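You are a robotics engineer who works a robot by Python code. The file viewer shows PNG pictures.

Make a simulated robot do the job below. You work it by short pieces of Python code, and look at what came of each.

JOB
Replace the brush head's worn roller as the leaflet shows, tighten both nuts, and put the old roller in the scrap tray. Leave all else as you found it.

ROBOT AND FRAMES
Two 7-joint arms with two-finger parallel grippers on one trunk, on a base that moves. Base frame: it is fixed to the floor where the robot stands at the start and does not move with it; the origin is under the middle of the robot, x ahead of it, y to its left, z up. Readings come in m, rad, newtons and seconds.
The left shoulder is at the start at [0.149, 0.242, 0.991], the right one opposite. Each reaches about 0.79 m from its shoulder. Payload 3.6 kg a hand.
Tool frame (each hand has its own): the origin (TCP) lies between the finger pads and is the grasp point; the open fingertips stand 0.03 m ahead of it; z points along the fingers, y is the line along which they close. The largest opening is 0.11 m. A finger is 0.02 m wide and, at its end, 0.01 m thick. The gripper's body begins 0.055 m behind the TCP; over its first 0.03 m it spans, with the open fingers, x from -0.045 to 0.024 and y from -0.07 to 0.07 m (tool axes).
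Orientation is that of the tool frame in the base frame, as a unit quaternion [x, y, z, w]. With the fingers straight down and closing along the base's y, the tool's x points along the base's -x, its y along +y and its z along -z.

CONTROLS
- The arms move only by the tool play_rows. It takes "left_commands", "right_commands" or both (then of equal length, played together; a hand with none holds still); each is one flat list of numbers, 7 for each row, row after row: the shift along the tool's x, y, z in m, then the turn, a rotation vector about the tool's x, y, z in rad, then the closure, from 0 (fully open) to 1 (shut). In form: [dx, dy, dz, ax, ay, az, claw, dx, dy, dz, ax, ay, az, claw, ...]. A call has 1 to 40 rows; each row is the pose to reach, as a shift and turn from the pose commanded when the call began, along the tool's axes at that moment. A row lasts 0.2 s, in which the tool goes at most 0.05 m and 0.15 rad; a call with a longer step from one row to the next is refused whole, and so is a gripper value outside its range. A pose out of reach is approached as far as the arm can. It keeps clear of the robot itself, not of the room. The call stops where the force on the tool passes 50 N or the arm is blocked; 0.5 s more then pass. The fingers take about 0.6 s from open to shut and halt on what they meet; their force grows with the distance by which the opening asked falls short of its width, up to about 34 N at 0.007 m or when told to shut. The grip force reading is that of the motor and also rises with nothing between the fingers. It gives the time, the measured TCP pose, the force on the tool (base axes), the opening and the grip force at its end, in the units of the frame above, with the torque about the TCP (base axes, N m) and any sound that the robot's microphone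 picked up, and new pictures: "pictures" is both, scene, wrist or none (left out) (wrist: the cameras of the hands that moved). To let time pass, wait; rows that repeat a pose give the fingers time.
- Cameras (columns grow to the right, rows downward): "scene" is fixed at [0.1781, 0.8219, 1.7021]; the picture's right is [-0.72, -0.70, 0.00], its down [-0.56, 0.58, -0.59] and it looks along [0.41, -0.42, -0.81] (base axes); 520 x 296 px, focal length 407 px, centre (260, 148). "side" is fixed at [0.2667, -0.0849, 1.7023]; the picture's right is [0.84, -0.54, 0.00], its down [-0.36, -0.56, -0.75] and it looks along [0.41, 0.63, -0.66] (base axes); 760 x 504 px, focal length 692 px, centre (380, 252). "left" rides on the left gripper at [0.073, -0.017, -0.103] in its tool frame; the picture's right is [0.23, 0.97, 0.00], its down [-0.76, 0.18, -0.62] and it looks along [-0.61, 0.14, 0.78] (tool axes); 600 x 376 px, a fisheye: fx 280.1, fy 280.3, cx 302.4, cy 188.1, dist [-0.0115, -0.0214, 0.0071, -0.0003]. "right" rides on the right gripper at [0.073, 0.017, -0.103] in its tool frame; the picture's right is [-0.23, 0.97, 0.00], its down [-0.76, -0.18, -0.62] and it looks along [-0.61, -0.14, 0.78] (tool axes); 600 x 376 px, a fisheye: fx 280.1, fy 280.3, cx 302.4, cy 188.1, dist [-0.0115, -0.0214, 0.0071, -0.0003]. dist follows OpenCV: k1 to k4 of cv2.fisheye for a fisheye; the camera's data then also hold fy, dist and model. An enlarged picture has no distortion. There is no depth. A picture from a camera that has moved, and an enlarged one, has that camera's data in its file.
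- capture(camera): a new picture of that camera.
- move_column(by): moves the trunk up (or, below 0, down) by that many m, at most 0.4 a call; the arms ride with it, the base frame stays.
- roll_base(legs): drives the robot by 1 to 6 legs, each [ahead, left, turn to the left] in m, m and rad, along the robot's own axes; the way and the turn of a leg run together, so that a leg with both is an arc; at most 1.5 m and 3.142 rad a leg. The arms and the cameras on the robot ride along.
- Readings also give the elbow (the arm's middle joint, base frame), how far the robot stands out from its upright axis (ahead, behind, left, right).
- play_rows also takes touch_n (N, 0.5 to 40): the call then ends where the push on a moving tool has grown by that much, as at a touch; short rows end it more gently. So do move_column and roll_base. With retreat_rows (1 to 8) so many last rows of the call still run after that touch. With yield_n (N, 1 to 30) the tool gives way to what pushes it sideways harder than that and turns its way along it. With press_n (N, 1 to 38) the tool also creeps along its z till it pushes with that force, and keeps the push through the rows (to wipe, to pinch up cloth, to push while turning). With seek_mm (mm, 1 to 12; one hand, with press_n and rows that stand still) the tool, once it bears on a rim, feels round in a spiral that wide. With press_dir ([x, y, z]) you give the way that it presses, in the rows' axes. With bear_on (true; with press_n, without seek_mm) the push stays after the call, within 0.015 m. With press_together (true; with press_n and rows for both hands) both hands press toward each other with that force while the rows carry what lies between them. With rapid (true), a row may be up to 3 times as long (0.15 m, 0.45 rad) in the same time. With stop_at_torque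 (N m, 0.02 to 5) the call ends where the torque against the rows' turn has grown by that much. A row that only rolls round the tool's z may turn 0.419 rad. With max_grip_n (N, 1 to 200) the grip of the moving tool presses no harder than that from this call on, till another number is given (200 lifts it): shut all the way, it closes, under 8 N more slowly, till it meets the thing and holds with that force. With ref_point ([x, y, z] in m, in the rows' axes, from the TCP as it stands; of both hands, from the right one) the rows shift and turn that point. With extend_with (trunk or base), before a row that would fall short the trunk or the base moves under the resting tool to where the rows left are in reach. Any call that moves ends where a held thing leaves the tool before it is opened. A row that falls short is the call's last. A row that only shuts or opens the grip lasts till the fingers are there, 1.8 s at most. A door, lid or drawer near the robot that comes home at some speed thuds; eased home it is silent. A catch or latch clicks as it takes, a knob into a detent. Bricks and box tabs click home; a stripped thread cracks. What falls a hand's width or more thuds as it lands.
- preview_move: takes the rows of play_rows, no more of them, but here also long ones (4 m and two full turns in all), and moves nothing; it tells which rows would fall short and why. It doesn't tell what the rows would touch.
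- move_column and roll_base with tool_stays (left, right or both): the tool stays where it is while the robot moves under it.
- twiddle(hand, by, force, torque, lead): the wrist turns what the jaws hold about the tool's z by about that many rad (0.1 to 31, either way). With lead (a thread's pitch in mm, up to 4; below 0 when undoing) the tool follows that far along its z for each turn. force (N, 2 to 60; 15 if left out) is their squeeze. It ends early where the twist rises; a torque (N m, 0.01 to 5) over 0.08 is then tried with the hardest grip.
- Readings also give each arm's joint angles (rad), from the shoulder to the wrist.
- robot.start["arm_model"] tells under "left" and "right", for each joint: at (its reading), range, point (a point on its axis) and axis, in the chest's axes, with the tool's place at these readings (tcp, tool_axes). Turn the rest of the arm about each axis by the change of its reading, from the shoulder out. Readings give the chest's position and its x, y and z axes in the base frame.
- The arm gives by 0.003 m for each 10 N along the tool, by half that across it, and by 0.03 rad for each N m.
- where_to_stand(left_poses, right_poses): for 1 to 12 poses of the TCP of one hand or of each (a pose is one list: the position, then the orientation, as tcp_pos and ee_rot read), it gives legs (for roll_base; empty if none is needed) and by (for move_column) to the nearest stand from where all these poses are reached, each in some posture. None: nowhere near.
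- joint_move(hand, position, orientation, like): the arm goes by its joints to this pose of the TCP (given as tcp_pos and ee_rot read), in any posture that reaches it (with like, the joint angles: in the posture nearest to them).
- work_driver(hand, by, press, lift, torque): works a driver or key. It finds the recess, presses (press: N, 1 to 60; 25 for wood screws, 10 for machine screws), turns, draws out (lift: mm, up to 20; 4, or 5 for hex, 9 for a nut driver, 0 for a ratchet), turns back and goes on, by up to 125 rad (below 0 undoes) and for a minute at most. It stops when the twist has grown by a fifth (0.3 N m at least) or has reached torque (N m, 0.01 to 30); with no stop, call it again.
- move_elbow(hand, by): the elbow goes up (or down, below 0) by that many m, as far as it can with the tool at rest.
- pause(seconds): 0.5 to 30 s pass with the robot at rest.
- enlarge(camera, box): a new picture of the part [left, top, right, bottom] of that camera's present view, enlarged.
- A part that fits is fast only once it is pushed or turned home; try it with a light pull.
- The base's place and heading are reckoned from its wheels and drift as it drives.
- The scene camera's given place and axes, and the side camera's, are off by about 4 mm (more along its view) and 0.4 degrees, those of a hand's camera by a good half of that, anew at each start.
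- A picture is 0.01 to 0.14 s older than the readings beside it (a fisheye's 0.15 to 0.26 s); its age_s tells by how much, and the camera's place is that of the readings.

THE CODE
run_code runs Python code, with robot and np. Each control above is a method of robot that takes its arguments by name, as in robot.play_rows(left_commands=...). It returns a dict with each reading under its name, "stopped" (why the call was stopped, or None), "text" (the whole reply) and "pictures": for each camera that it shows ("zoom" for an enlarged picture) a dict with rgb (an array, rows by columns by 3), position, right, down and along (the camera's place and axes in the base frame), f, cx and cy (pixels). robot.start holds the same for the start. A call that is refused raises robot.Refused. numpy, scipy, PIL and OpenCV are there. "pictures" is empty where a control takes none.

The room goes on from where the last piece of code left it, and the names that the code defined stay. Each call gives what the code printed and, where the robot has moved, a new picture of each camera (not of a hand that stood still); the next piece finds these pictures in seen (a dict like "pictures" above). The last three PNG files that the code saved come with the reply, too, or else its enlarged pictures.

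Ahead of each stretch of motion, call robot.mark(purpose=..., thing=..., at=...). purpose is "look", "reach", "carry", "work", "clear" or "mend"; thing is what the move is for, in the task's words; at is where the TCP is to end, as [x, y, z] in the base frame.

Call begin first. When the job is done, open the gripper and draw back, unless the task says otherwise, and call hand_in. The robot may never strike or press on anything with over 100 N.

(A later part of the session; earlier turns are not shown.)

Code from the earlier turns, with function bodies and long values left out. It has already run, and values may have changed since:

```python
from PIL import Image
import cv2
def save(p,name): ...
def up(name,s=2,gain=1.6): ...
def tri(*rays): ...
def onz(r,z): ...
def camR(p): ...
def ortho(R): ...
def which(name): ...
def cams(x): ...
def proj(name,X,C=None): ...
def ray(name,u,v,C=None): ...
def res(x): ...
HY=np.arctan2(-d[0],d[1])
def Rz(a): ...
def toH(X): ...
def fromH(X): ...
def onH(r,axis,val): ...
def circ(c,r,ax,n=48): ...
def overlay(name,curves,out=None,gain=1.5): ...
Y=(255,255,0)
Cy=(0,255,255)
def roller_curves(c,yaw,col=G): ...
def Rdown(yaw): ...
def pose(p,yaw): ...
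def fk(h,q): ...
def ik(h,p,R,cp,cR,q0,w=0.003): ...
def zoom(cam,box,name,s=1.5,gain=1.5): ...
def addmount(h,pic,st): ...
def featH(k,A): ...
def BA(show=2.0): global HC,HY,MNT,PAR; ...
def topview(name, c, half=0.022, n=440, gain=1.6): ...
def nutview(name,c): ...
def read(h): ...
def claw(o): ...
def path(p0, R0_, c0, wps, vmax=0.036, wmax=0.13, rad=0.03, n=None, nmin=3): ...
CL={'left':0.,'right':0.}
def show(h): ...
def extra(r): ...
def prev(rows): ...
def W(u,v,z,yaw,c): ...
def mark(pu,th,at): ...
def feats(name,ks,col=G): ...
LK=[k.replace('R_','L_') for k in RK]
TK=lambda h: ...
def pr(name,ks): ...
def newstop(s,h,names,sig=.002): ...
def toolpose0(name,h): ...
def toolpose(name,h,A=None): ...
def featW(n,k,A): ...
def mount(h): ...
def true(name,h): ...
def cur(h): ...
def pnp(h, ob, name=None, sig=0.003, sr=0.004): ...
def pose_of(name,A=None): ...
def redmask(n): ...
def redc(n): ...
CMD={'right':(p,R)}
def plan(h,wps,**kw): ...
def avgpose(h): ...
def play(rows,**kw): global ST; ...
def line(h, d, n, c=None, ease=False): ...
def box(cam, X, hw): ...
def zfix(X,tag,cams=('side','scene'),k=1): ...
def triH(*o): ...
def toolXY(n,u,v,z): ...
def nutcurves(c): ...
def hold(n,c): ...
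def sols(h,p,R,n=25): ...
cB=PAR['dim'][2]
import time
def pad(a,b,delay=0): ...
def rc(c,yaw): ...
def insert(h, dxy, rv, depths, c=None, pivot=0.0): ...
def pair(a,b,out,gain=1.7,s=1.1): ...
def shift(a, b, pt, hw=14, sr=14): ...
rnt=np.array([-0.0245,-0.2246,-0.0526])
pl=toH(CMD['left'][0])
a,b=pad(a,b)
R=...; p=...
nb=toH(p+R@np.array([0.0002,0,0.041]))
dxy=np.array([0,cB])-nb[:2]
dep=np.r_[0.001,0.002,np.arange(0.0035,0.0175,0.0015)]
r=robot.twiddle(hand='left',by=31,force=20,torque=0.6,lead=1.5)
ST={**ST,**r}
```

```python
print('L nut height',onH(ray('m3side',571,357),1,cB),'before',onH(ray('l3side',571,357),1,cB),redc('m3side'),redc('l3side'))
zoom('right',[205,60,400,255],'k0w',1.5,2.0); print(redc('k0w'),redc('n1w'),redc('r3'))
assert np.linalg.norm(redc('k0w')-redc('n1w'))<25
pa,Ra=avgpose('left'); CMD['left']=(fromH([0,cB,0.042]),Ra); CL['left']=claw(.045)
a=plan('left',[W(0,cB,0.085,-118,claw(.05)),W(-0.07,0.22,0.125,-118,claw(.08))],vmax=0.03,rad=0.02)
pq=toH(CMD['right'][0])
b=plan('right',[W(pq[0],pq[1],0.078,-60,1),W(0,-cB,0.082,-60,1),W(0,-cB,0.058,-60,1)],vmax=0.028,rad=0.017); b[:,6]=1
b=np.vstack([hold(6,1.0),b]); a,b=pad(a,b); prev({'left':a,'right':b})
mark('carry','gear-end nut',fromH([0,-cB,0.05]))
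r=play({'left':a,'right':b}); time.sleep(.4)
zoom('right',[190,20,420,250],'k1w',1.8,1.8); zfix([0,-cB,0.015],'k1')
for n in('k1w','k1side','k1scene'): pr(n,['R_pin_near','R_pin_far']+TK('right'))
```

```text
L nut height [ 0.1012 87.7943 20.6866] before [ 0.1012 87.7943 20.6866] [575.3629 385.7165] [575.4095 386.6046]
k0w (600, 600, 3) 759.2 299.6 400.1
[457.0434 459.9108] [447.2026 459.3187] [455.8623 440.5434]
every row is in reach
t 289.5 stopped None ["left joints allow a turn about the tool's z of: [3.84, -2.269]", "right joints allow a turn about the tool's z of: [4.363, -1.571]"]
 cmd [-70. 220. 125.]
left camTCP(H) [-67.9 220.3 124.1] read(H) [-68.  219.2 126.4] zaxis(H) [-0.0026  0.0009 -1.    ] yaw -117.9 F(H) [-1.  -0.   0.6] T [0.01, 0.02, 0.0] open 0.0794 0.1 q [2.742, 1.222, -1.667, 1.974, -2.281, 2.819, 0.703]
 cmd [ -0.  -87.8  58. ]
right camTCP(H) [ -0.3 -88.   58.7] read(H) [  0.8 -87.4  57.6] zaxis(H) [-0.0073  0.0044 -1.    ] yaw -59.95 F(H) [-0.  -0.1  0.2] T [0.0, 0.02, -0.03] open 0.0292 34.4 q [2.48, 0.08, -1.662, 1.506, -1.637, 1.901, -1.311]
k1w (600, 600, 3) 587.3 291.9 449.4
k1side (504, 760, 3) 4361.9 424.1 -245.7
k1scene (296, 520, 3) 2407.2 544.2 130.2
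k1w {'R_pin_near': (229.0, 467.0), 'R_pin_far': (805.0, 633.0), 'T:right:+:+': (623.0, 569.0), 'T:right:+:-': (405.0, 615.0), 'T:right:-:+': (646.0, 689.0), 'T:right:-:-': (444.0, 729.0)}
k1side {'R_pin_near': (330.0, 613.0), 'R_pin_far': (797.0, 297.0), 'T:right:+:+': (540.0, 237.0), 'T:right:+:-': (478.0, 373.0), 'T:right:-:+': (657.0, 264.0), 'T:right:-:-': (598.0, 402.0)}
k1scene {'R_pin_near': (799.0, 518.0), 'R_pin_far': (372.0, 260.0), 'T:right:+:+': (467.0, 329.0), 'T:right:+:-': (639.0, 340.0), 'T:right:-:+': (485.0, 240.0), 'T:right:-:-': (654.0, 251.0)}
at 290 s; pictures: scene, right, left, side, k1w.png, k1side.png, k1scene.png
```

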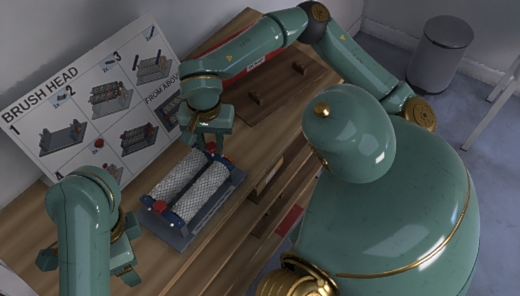

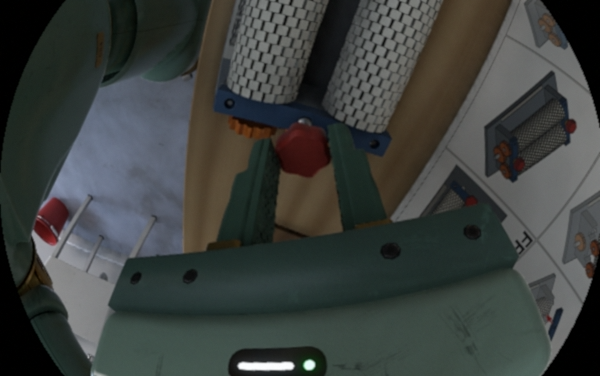

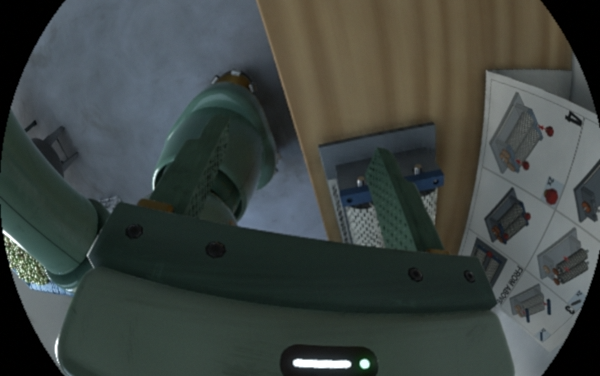

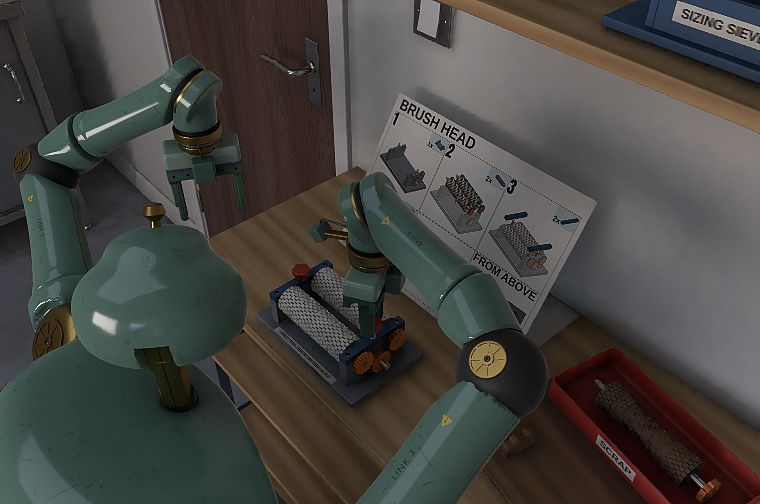

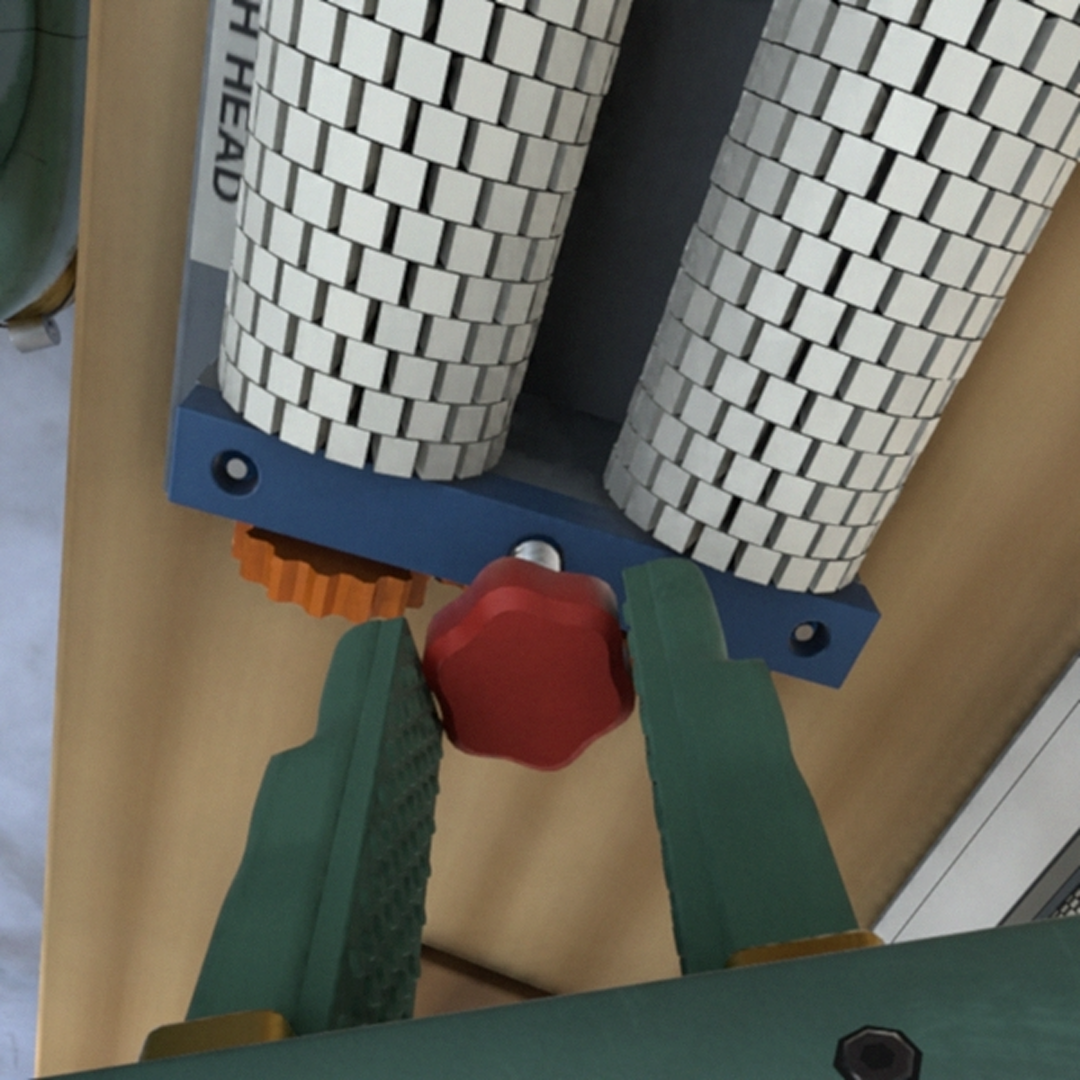

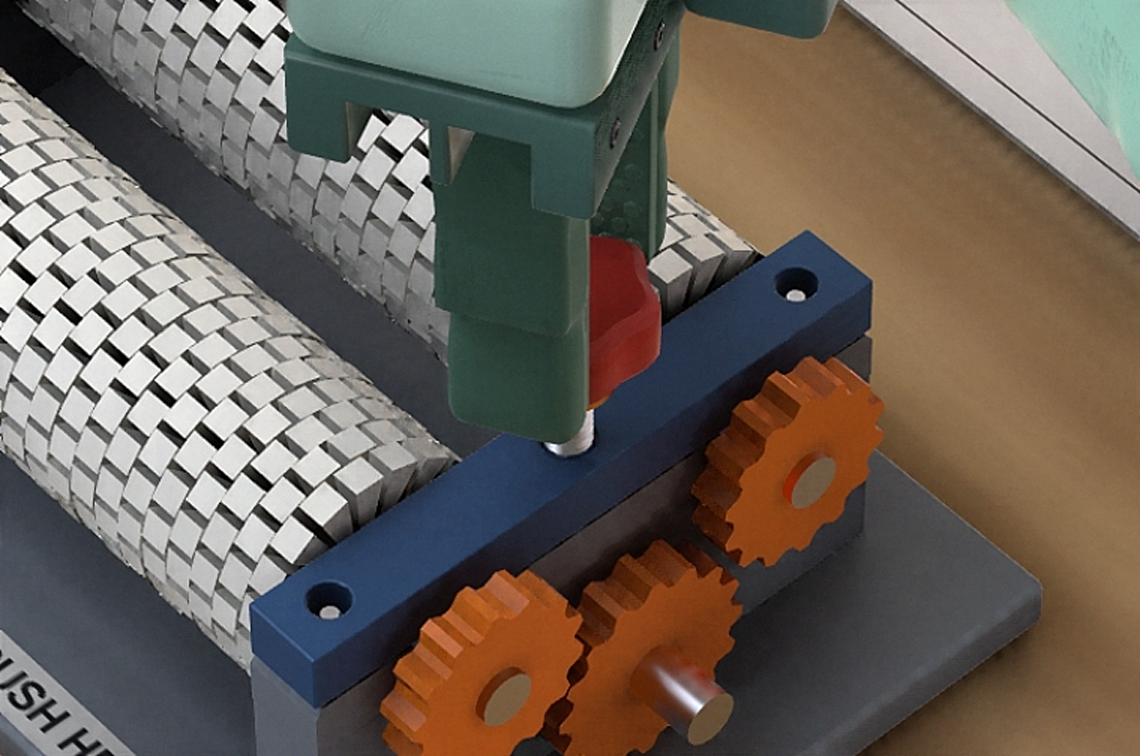

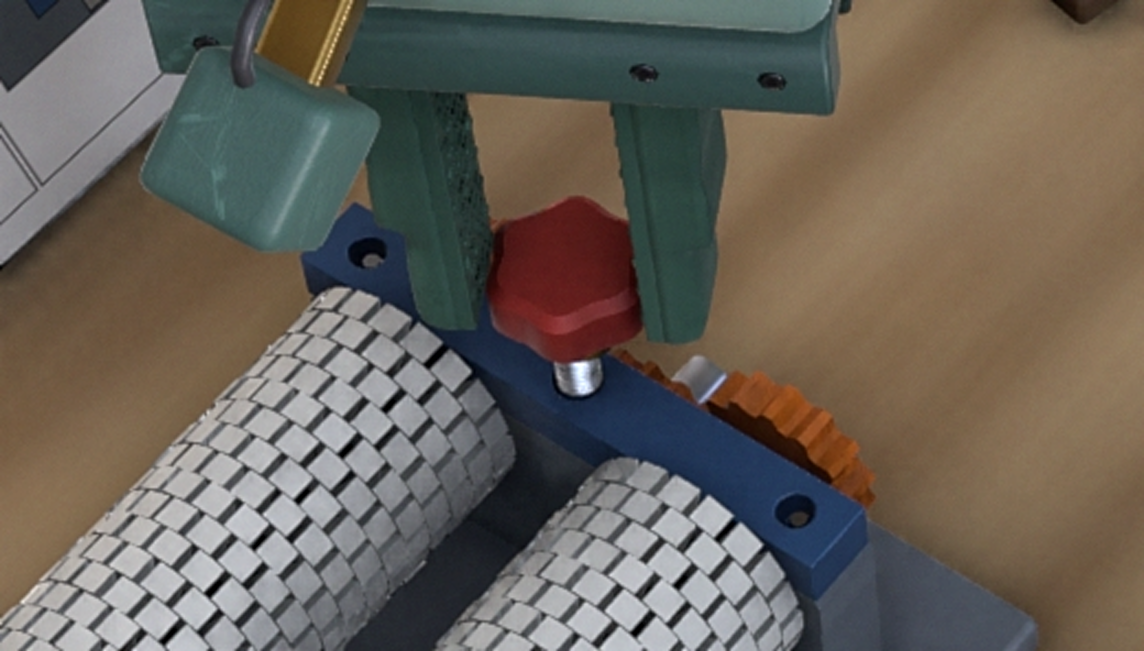

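```python
p,R=pnp('right',[('k1w','R_pin_near',236,468,1.2),('k1w','R_pin_far',804,633,1.2),('k1side','T:right:-:+',649,263,2),('k1scene','T:right:+:+',476,330,1.5),('k1scene','T:right:+:-',647,341,1.5)])
print('nut top',triH(('k1w',534,688),('k1scene',567,257)))
nb=toH(p+R@np.array([0.0,0,0.041])); dxy=np.array([0,-cB])-nb[:2]; print(nb,dxy); assert np.linalg.norm(dxy)<0.003
z=Rz(-HY)@R[:,2]; rv=np.cross(z,[0,0,-1])*0.8
mark('work','gear-end nut',fromH([0,-cB,0.041]))
dep=np.r_[0.001,0.002,np.arange(0.0035,0.0175,0.0015)]
r=play({'right':insert('right',dxy*0.9,rv,dep,pivot=0.041)},touch_n=4.0)
zfix([0,-cB,0.015],'k2')
zt=toH(avgpose('right')[0])[2]; print(zt)
assert r['stopped'] and zt<0.0495
r=robot.twiddle(hand='right',by=31,force=20,torque=0.6,lead=1.5); ST={**ST,**r}; extra(r); show('right')
zoom('right',[190,20,420,250],'k3w',1.8,1.8); zoom('side',[330,300,420,380],'k3side',1.5,2.2); zoom('scene',[185,122,245,180],'k3scene',2.2,1.8)
print(redc('k3scene'),redc('r2scene'))
```

```text
true right [ -1.3 -87.5  59.8] tip [ -1.3 -87.6  29.8] z [-0.0002 -0.0044 -1.    ] yaw -59.65 corr [-1.4  0.9  0.6 -7.  -6.9  3.7] maxres 2.5
nut top (array([ -0. , -89.3,  36. ]), [0.0, 0.0])
[-0.0013 -0.0877  0.0188] [ 0.0013 -0.0001]
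t 292.0 stopped stopped in row 10 (right hand): the force on the tool changed by as much as was asked; the commanded pose now lies on the row's line, as far along as the tool got ["right joints allow a turn about the tool's z of: [4.363, -1.571]", "stopped in row 10 (right hand): the force on the tool changed by as much as was asked; the commanded pose now lies on the row's line, as far along as the tool got"]
 cmd [  1.2 -88.   47.8]
right camTCP(H) [  1.2 -87.7  47.7] read(H) [  2.3 -86.8  47.4] zaxis(H) [-0.0085  0.0047 -1.    ] yaw -59.79 F(H) [-0.2  2.1 -1.3] T [0.02, 0.01, 0.02] open 0.029 33.5 q [2.457, 0.084, -1.667, 1.524, -1.644, 1.874, -1.29]
k2side (504, 760, 3) 4361.9 424.1 -245.7
k2scene (296, 520, 3) 2407.2 544.2 130.2
0.04776686135609165
t 354.6 stopped the twist at the wrist rose to the torque asked for ['fingers rolled: 26.477', 'strokes: 11', 'stopped: the twist at the wrist rose to the torque asked for']
right camTCP(H) [  0.6 -89.3  43.3] read(H) [  3.3 -90.3  43. ] zaxis(H) [-0.0222  0.0115 -0.9997] yaw -137.23 F(H) [-1.2  0.2  0.4] T [0.0, 0.01, 0.0] open 0.0453 0.0 q [2.461, 0.089, -1.688, 1.527, -1.614, 1.845, 0.063]
k3w (600, 600, 3) 587.3 291.9 449.4
k3side (504, 760, 3) 4361.9 411.5 -302.4
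k3scene (296, 520, 3) 2075.2 489.7 132.7
[595.2125 327.0796] [539.4453 331.4057]
at 355 s; pictures: scene, right, side, k3w.png, k3side.png, k3scene.png
```

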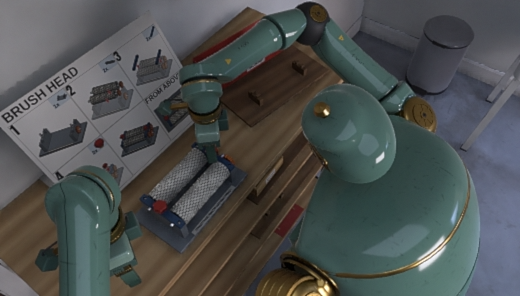

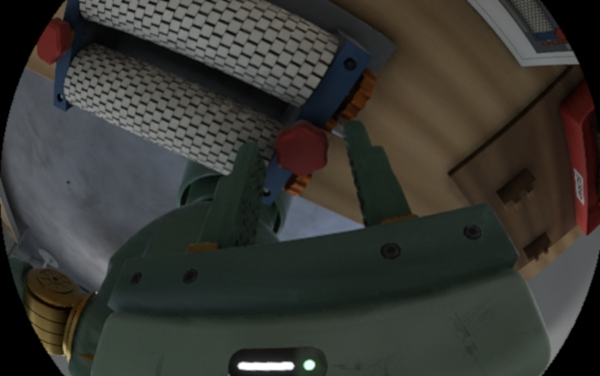

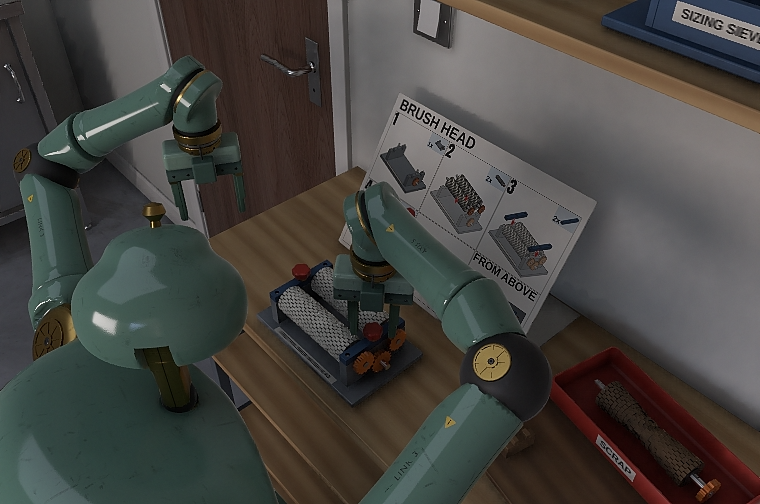

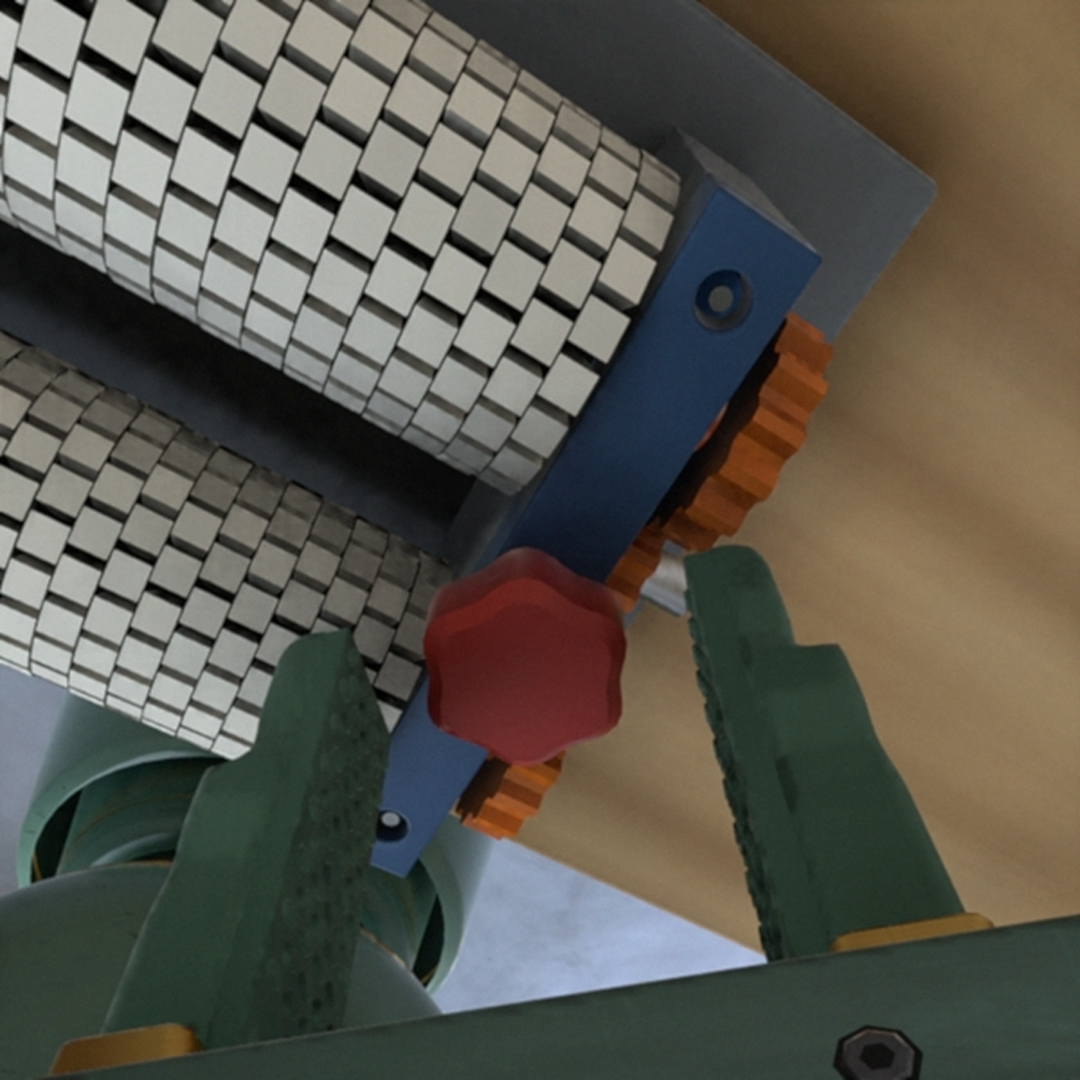

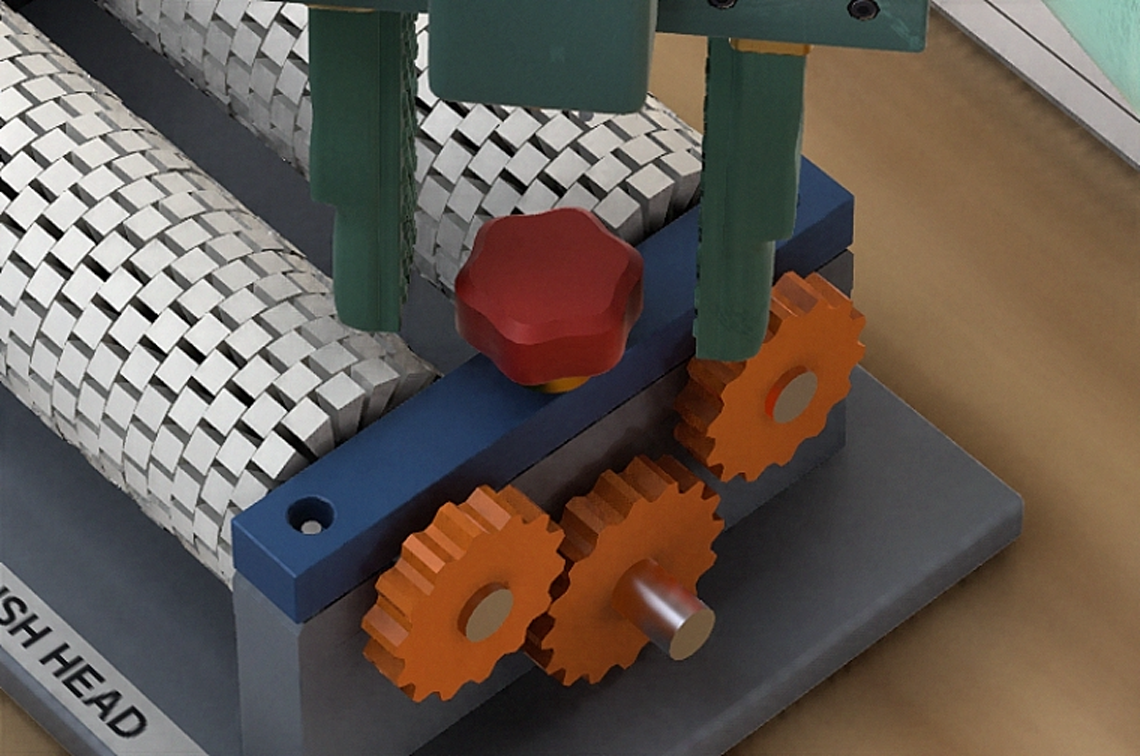

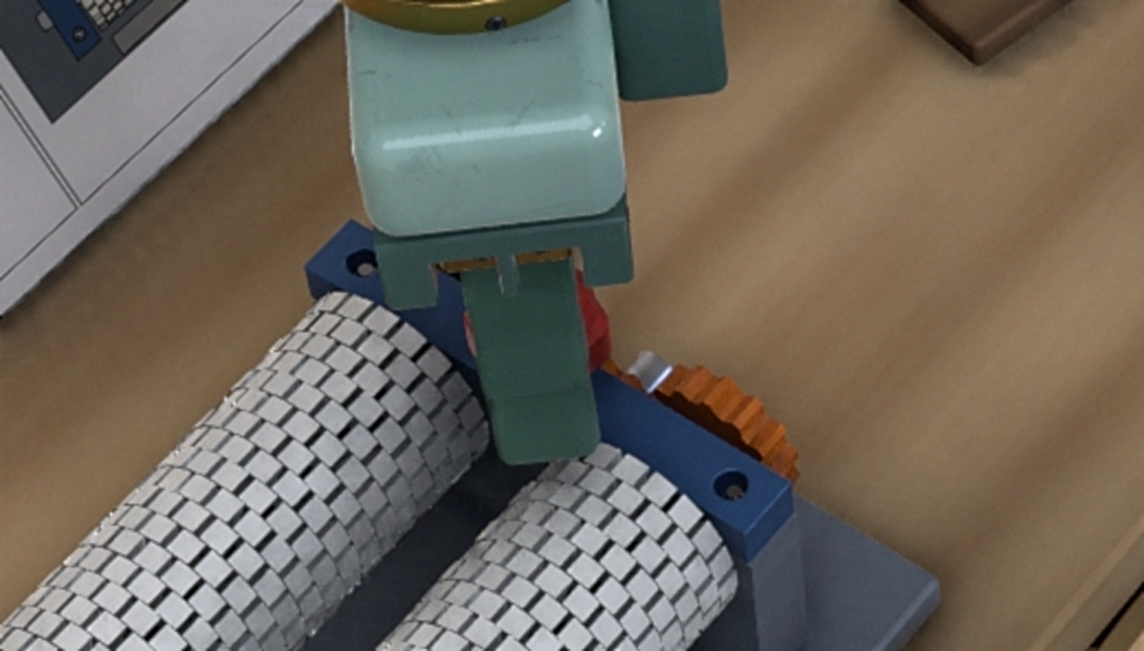

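```python
pa,Ra=avgpose('right'); CMD['right']=(fromH([0,-cB,0.043]),Ra); CL['right']=claw(.045)
mark('clear','gear-end nut',fromH([-0.06,-0.27,0.13]))
b=plan('right',[W(0,-cB,0.088,-137,claw(.05)),W(-0.06,-0.27,0.13,-137,claw(.08))],vmax=0.03,rad=0.02); prev({'right':b})
r=play({'right':b})
zoom('side',[250,250,430,410],'f_side',1.6,2.0); zoom('scene',[128,180,204,240],'f_scL',2); zoom('scene',[178,132,254,192],'f_scR',2); zoom('side',[250,250,360,330],'f_sdL',1.5); zoom('side',[320,305,430,410],'f_sdR',1.5)
for a,b in(('scL','f_scL'),('scR','f_scR'),('sdL','f_sdL'),('sdR','f_sdR')): print(a,redc(a),redc(b))
zoom('side',[450,340,760,504],'f_tray',1.5,1.8); zoom('scene',[125,135,255,255],'f_scene',2.5,1.6); up('f_side',1.6,2.0)
```

```text
every row is in reach
t 357.4 stopped None ["right joints allow a turn about the tool's z of: [3.142, -2.793]"]
 cmd [ -60. -270.  130.]
right camTCP(H) [ -59.  -270.3  130.3] read(H) [ -58.3 -270.9  129.8] zaxis(H) [-0.0008  0.0033 -1.    ] yaw -137.12 F(H) [ 0.3 -0.5  0.3] T [-0.03, -0.03, 0.02] open 0.0791 0.2 q [2.691, 0.656, -1.616, 1.943, -1.607, 2.14, -0.162]
f_side (504, 760, 3) 2180.9 506.0 6.3
f_scL (296, 520, 3) 2006.0 723.7 -157.9
f_scR (296, 520, 3) 2006.0 477.1 78.9
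f_sdL (504, 760, 3) 4361.9 852.5 12.6
f_sdR (504, 760, 3) 3323.3 404.0 -254.4
scL [463.9468 263.1371] [462.2868 263.7   ]
scR [482.4322 192.9293] [481.8214 192.6779]
sdL [534.9853 205.6956] [534.0478 205.1966]
sdR [550.469 187.262] [551.8392 181.9909]
f_tray (504, 760, 3) 1697.4 -171.6 -113.8
f_scene (296, 520, 3) 1003.0 432.7 32.1
at 357 s; pictures: scene, right, side, f_tray.png, f_scene.png, f_side.png
```

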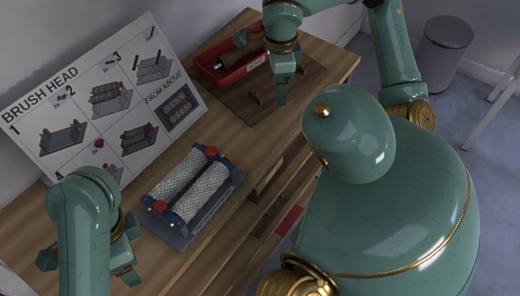

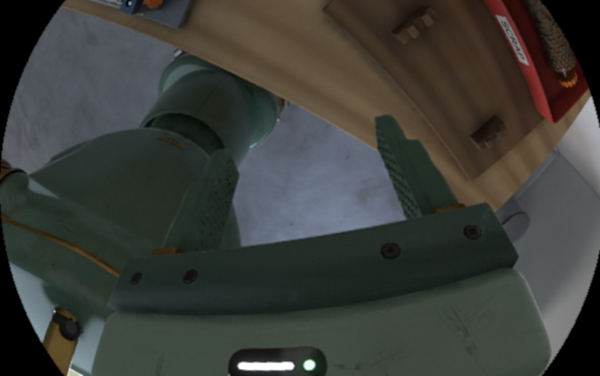

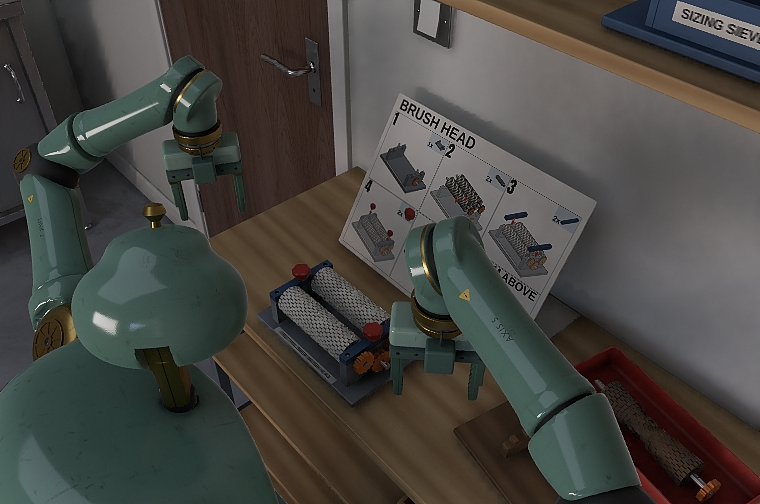

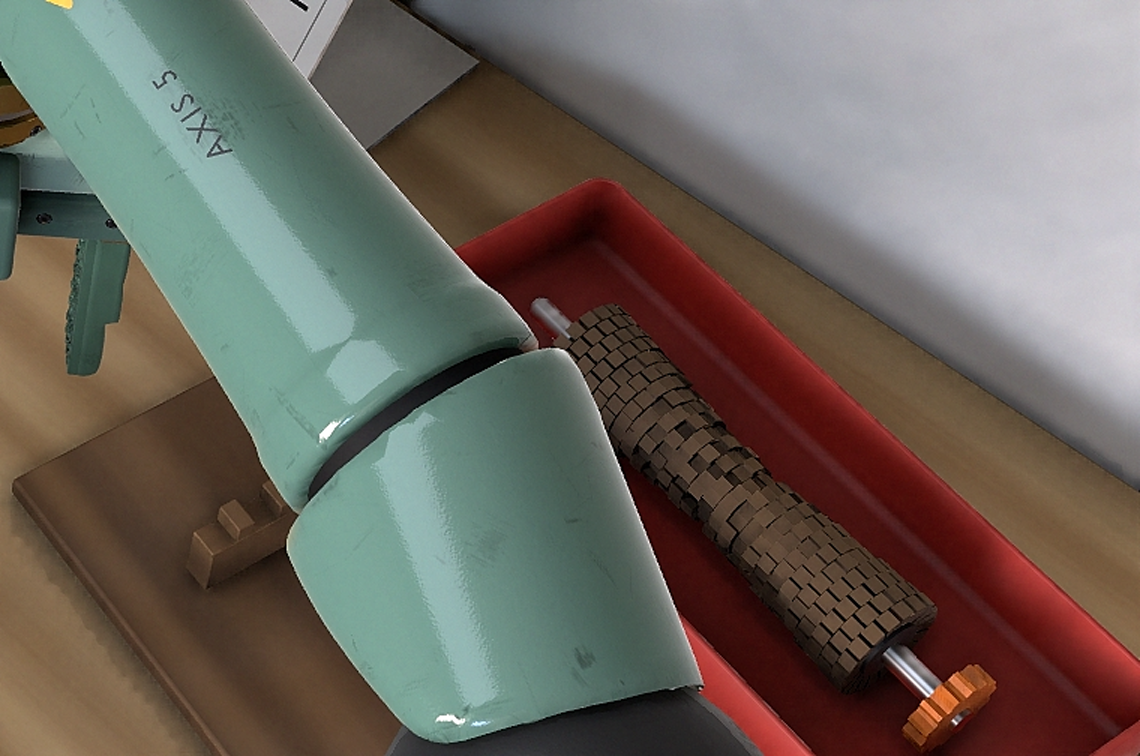

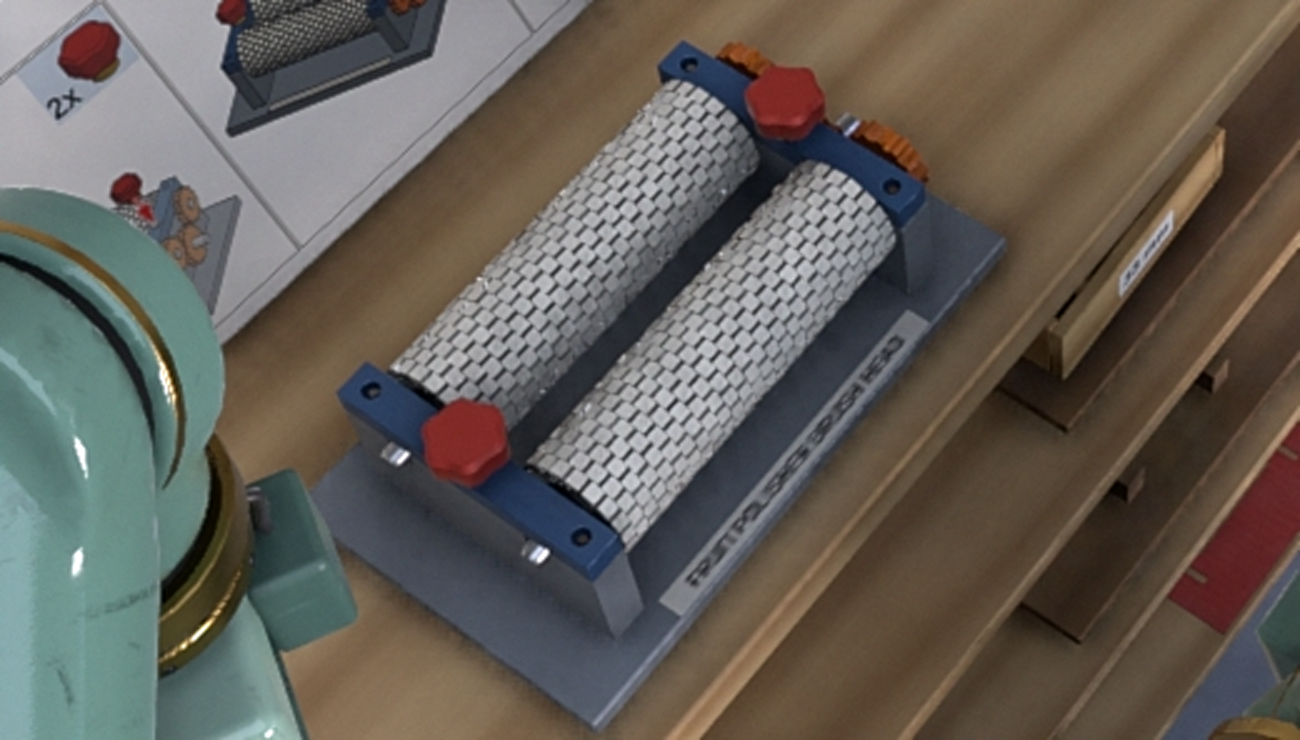

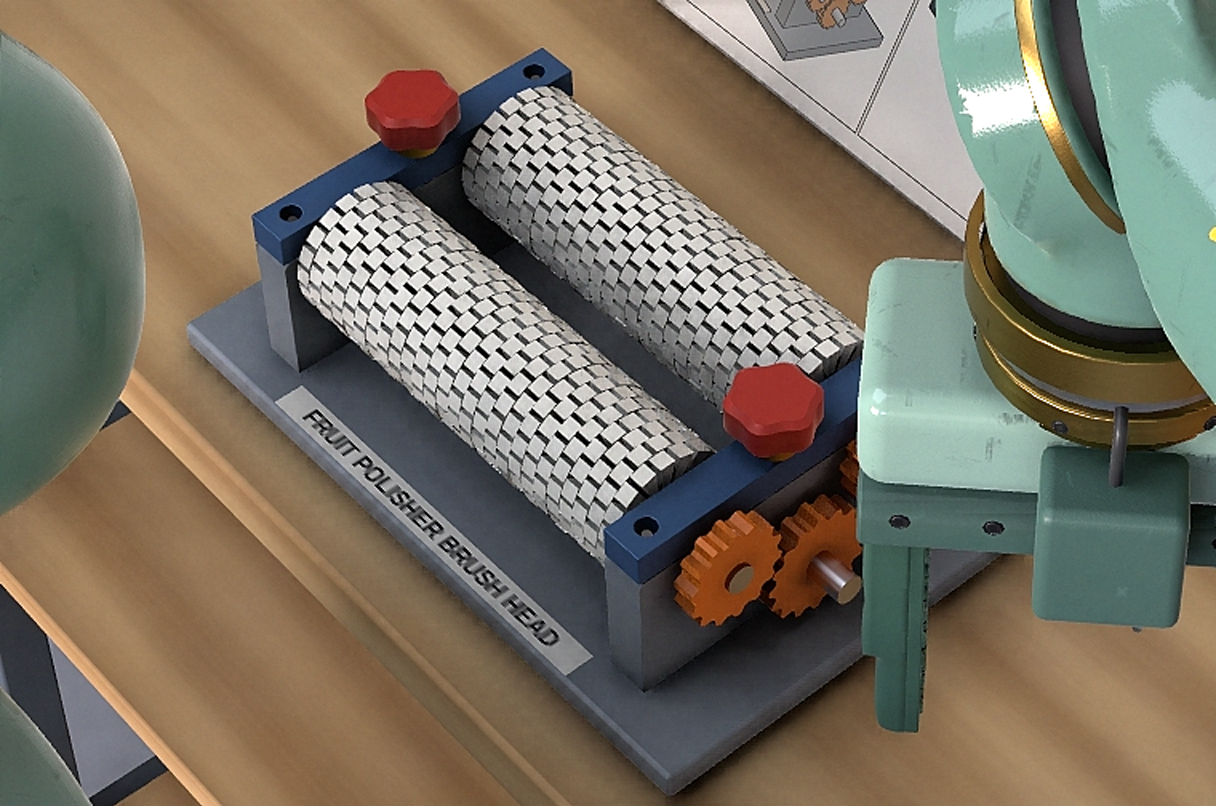

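```python
ims=[]
for n in('sdR','f_sdR'):
    overlay(n,[(fromH(circ([0,-cB,.0205],0.0128,2)),Y),(fromH(circ([0,-cB,0],0.0078,2)),Cy)],out='tmp',gain=2.2)
    ims.append(cv2.resize(np.array(Image.open('tmp.png'))[95:295,455:655],None,fx=3,fy=3,interpolation=cv2.INTER_CUBIC))
import os; os.remove('tmp.png')
Image.fromarray(np.hstack(ims)).save('nutcmp.png')
```

```text
at 357 s; pictures: nutcmp.png
```

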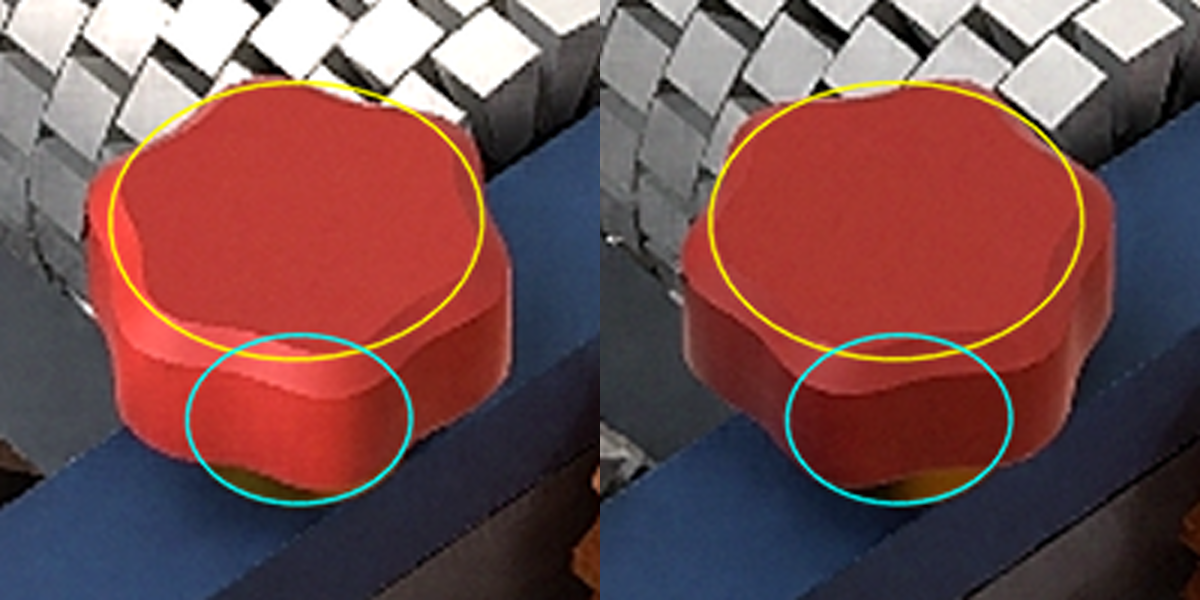

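Request:
hand_in()

```text
Handed in.
```

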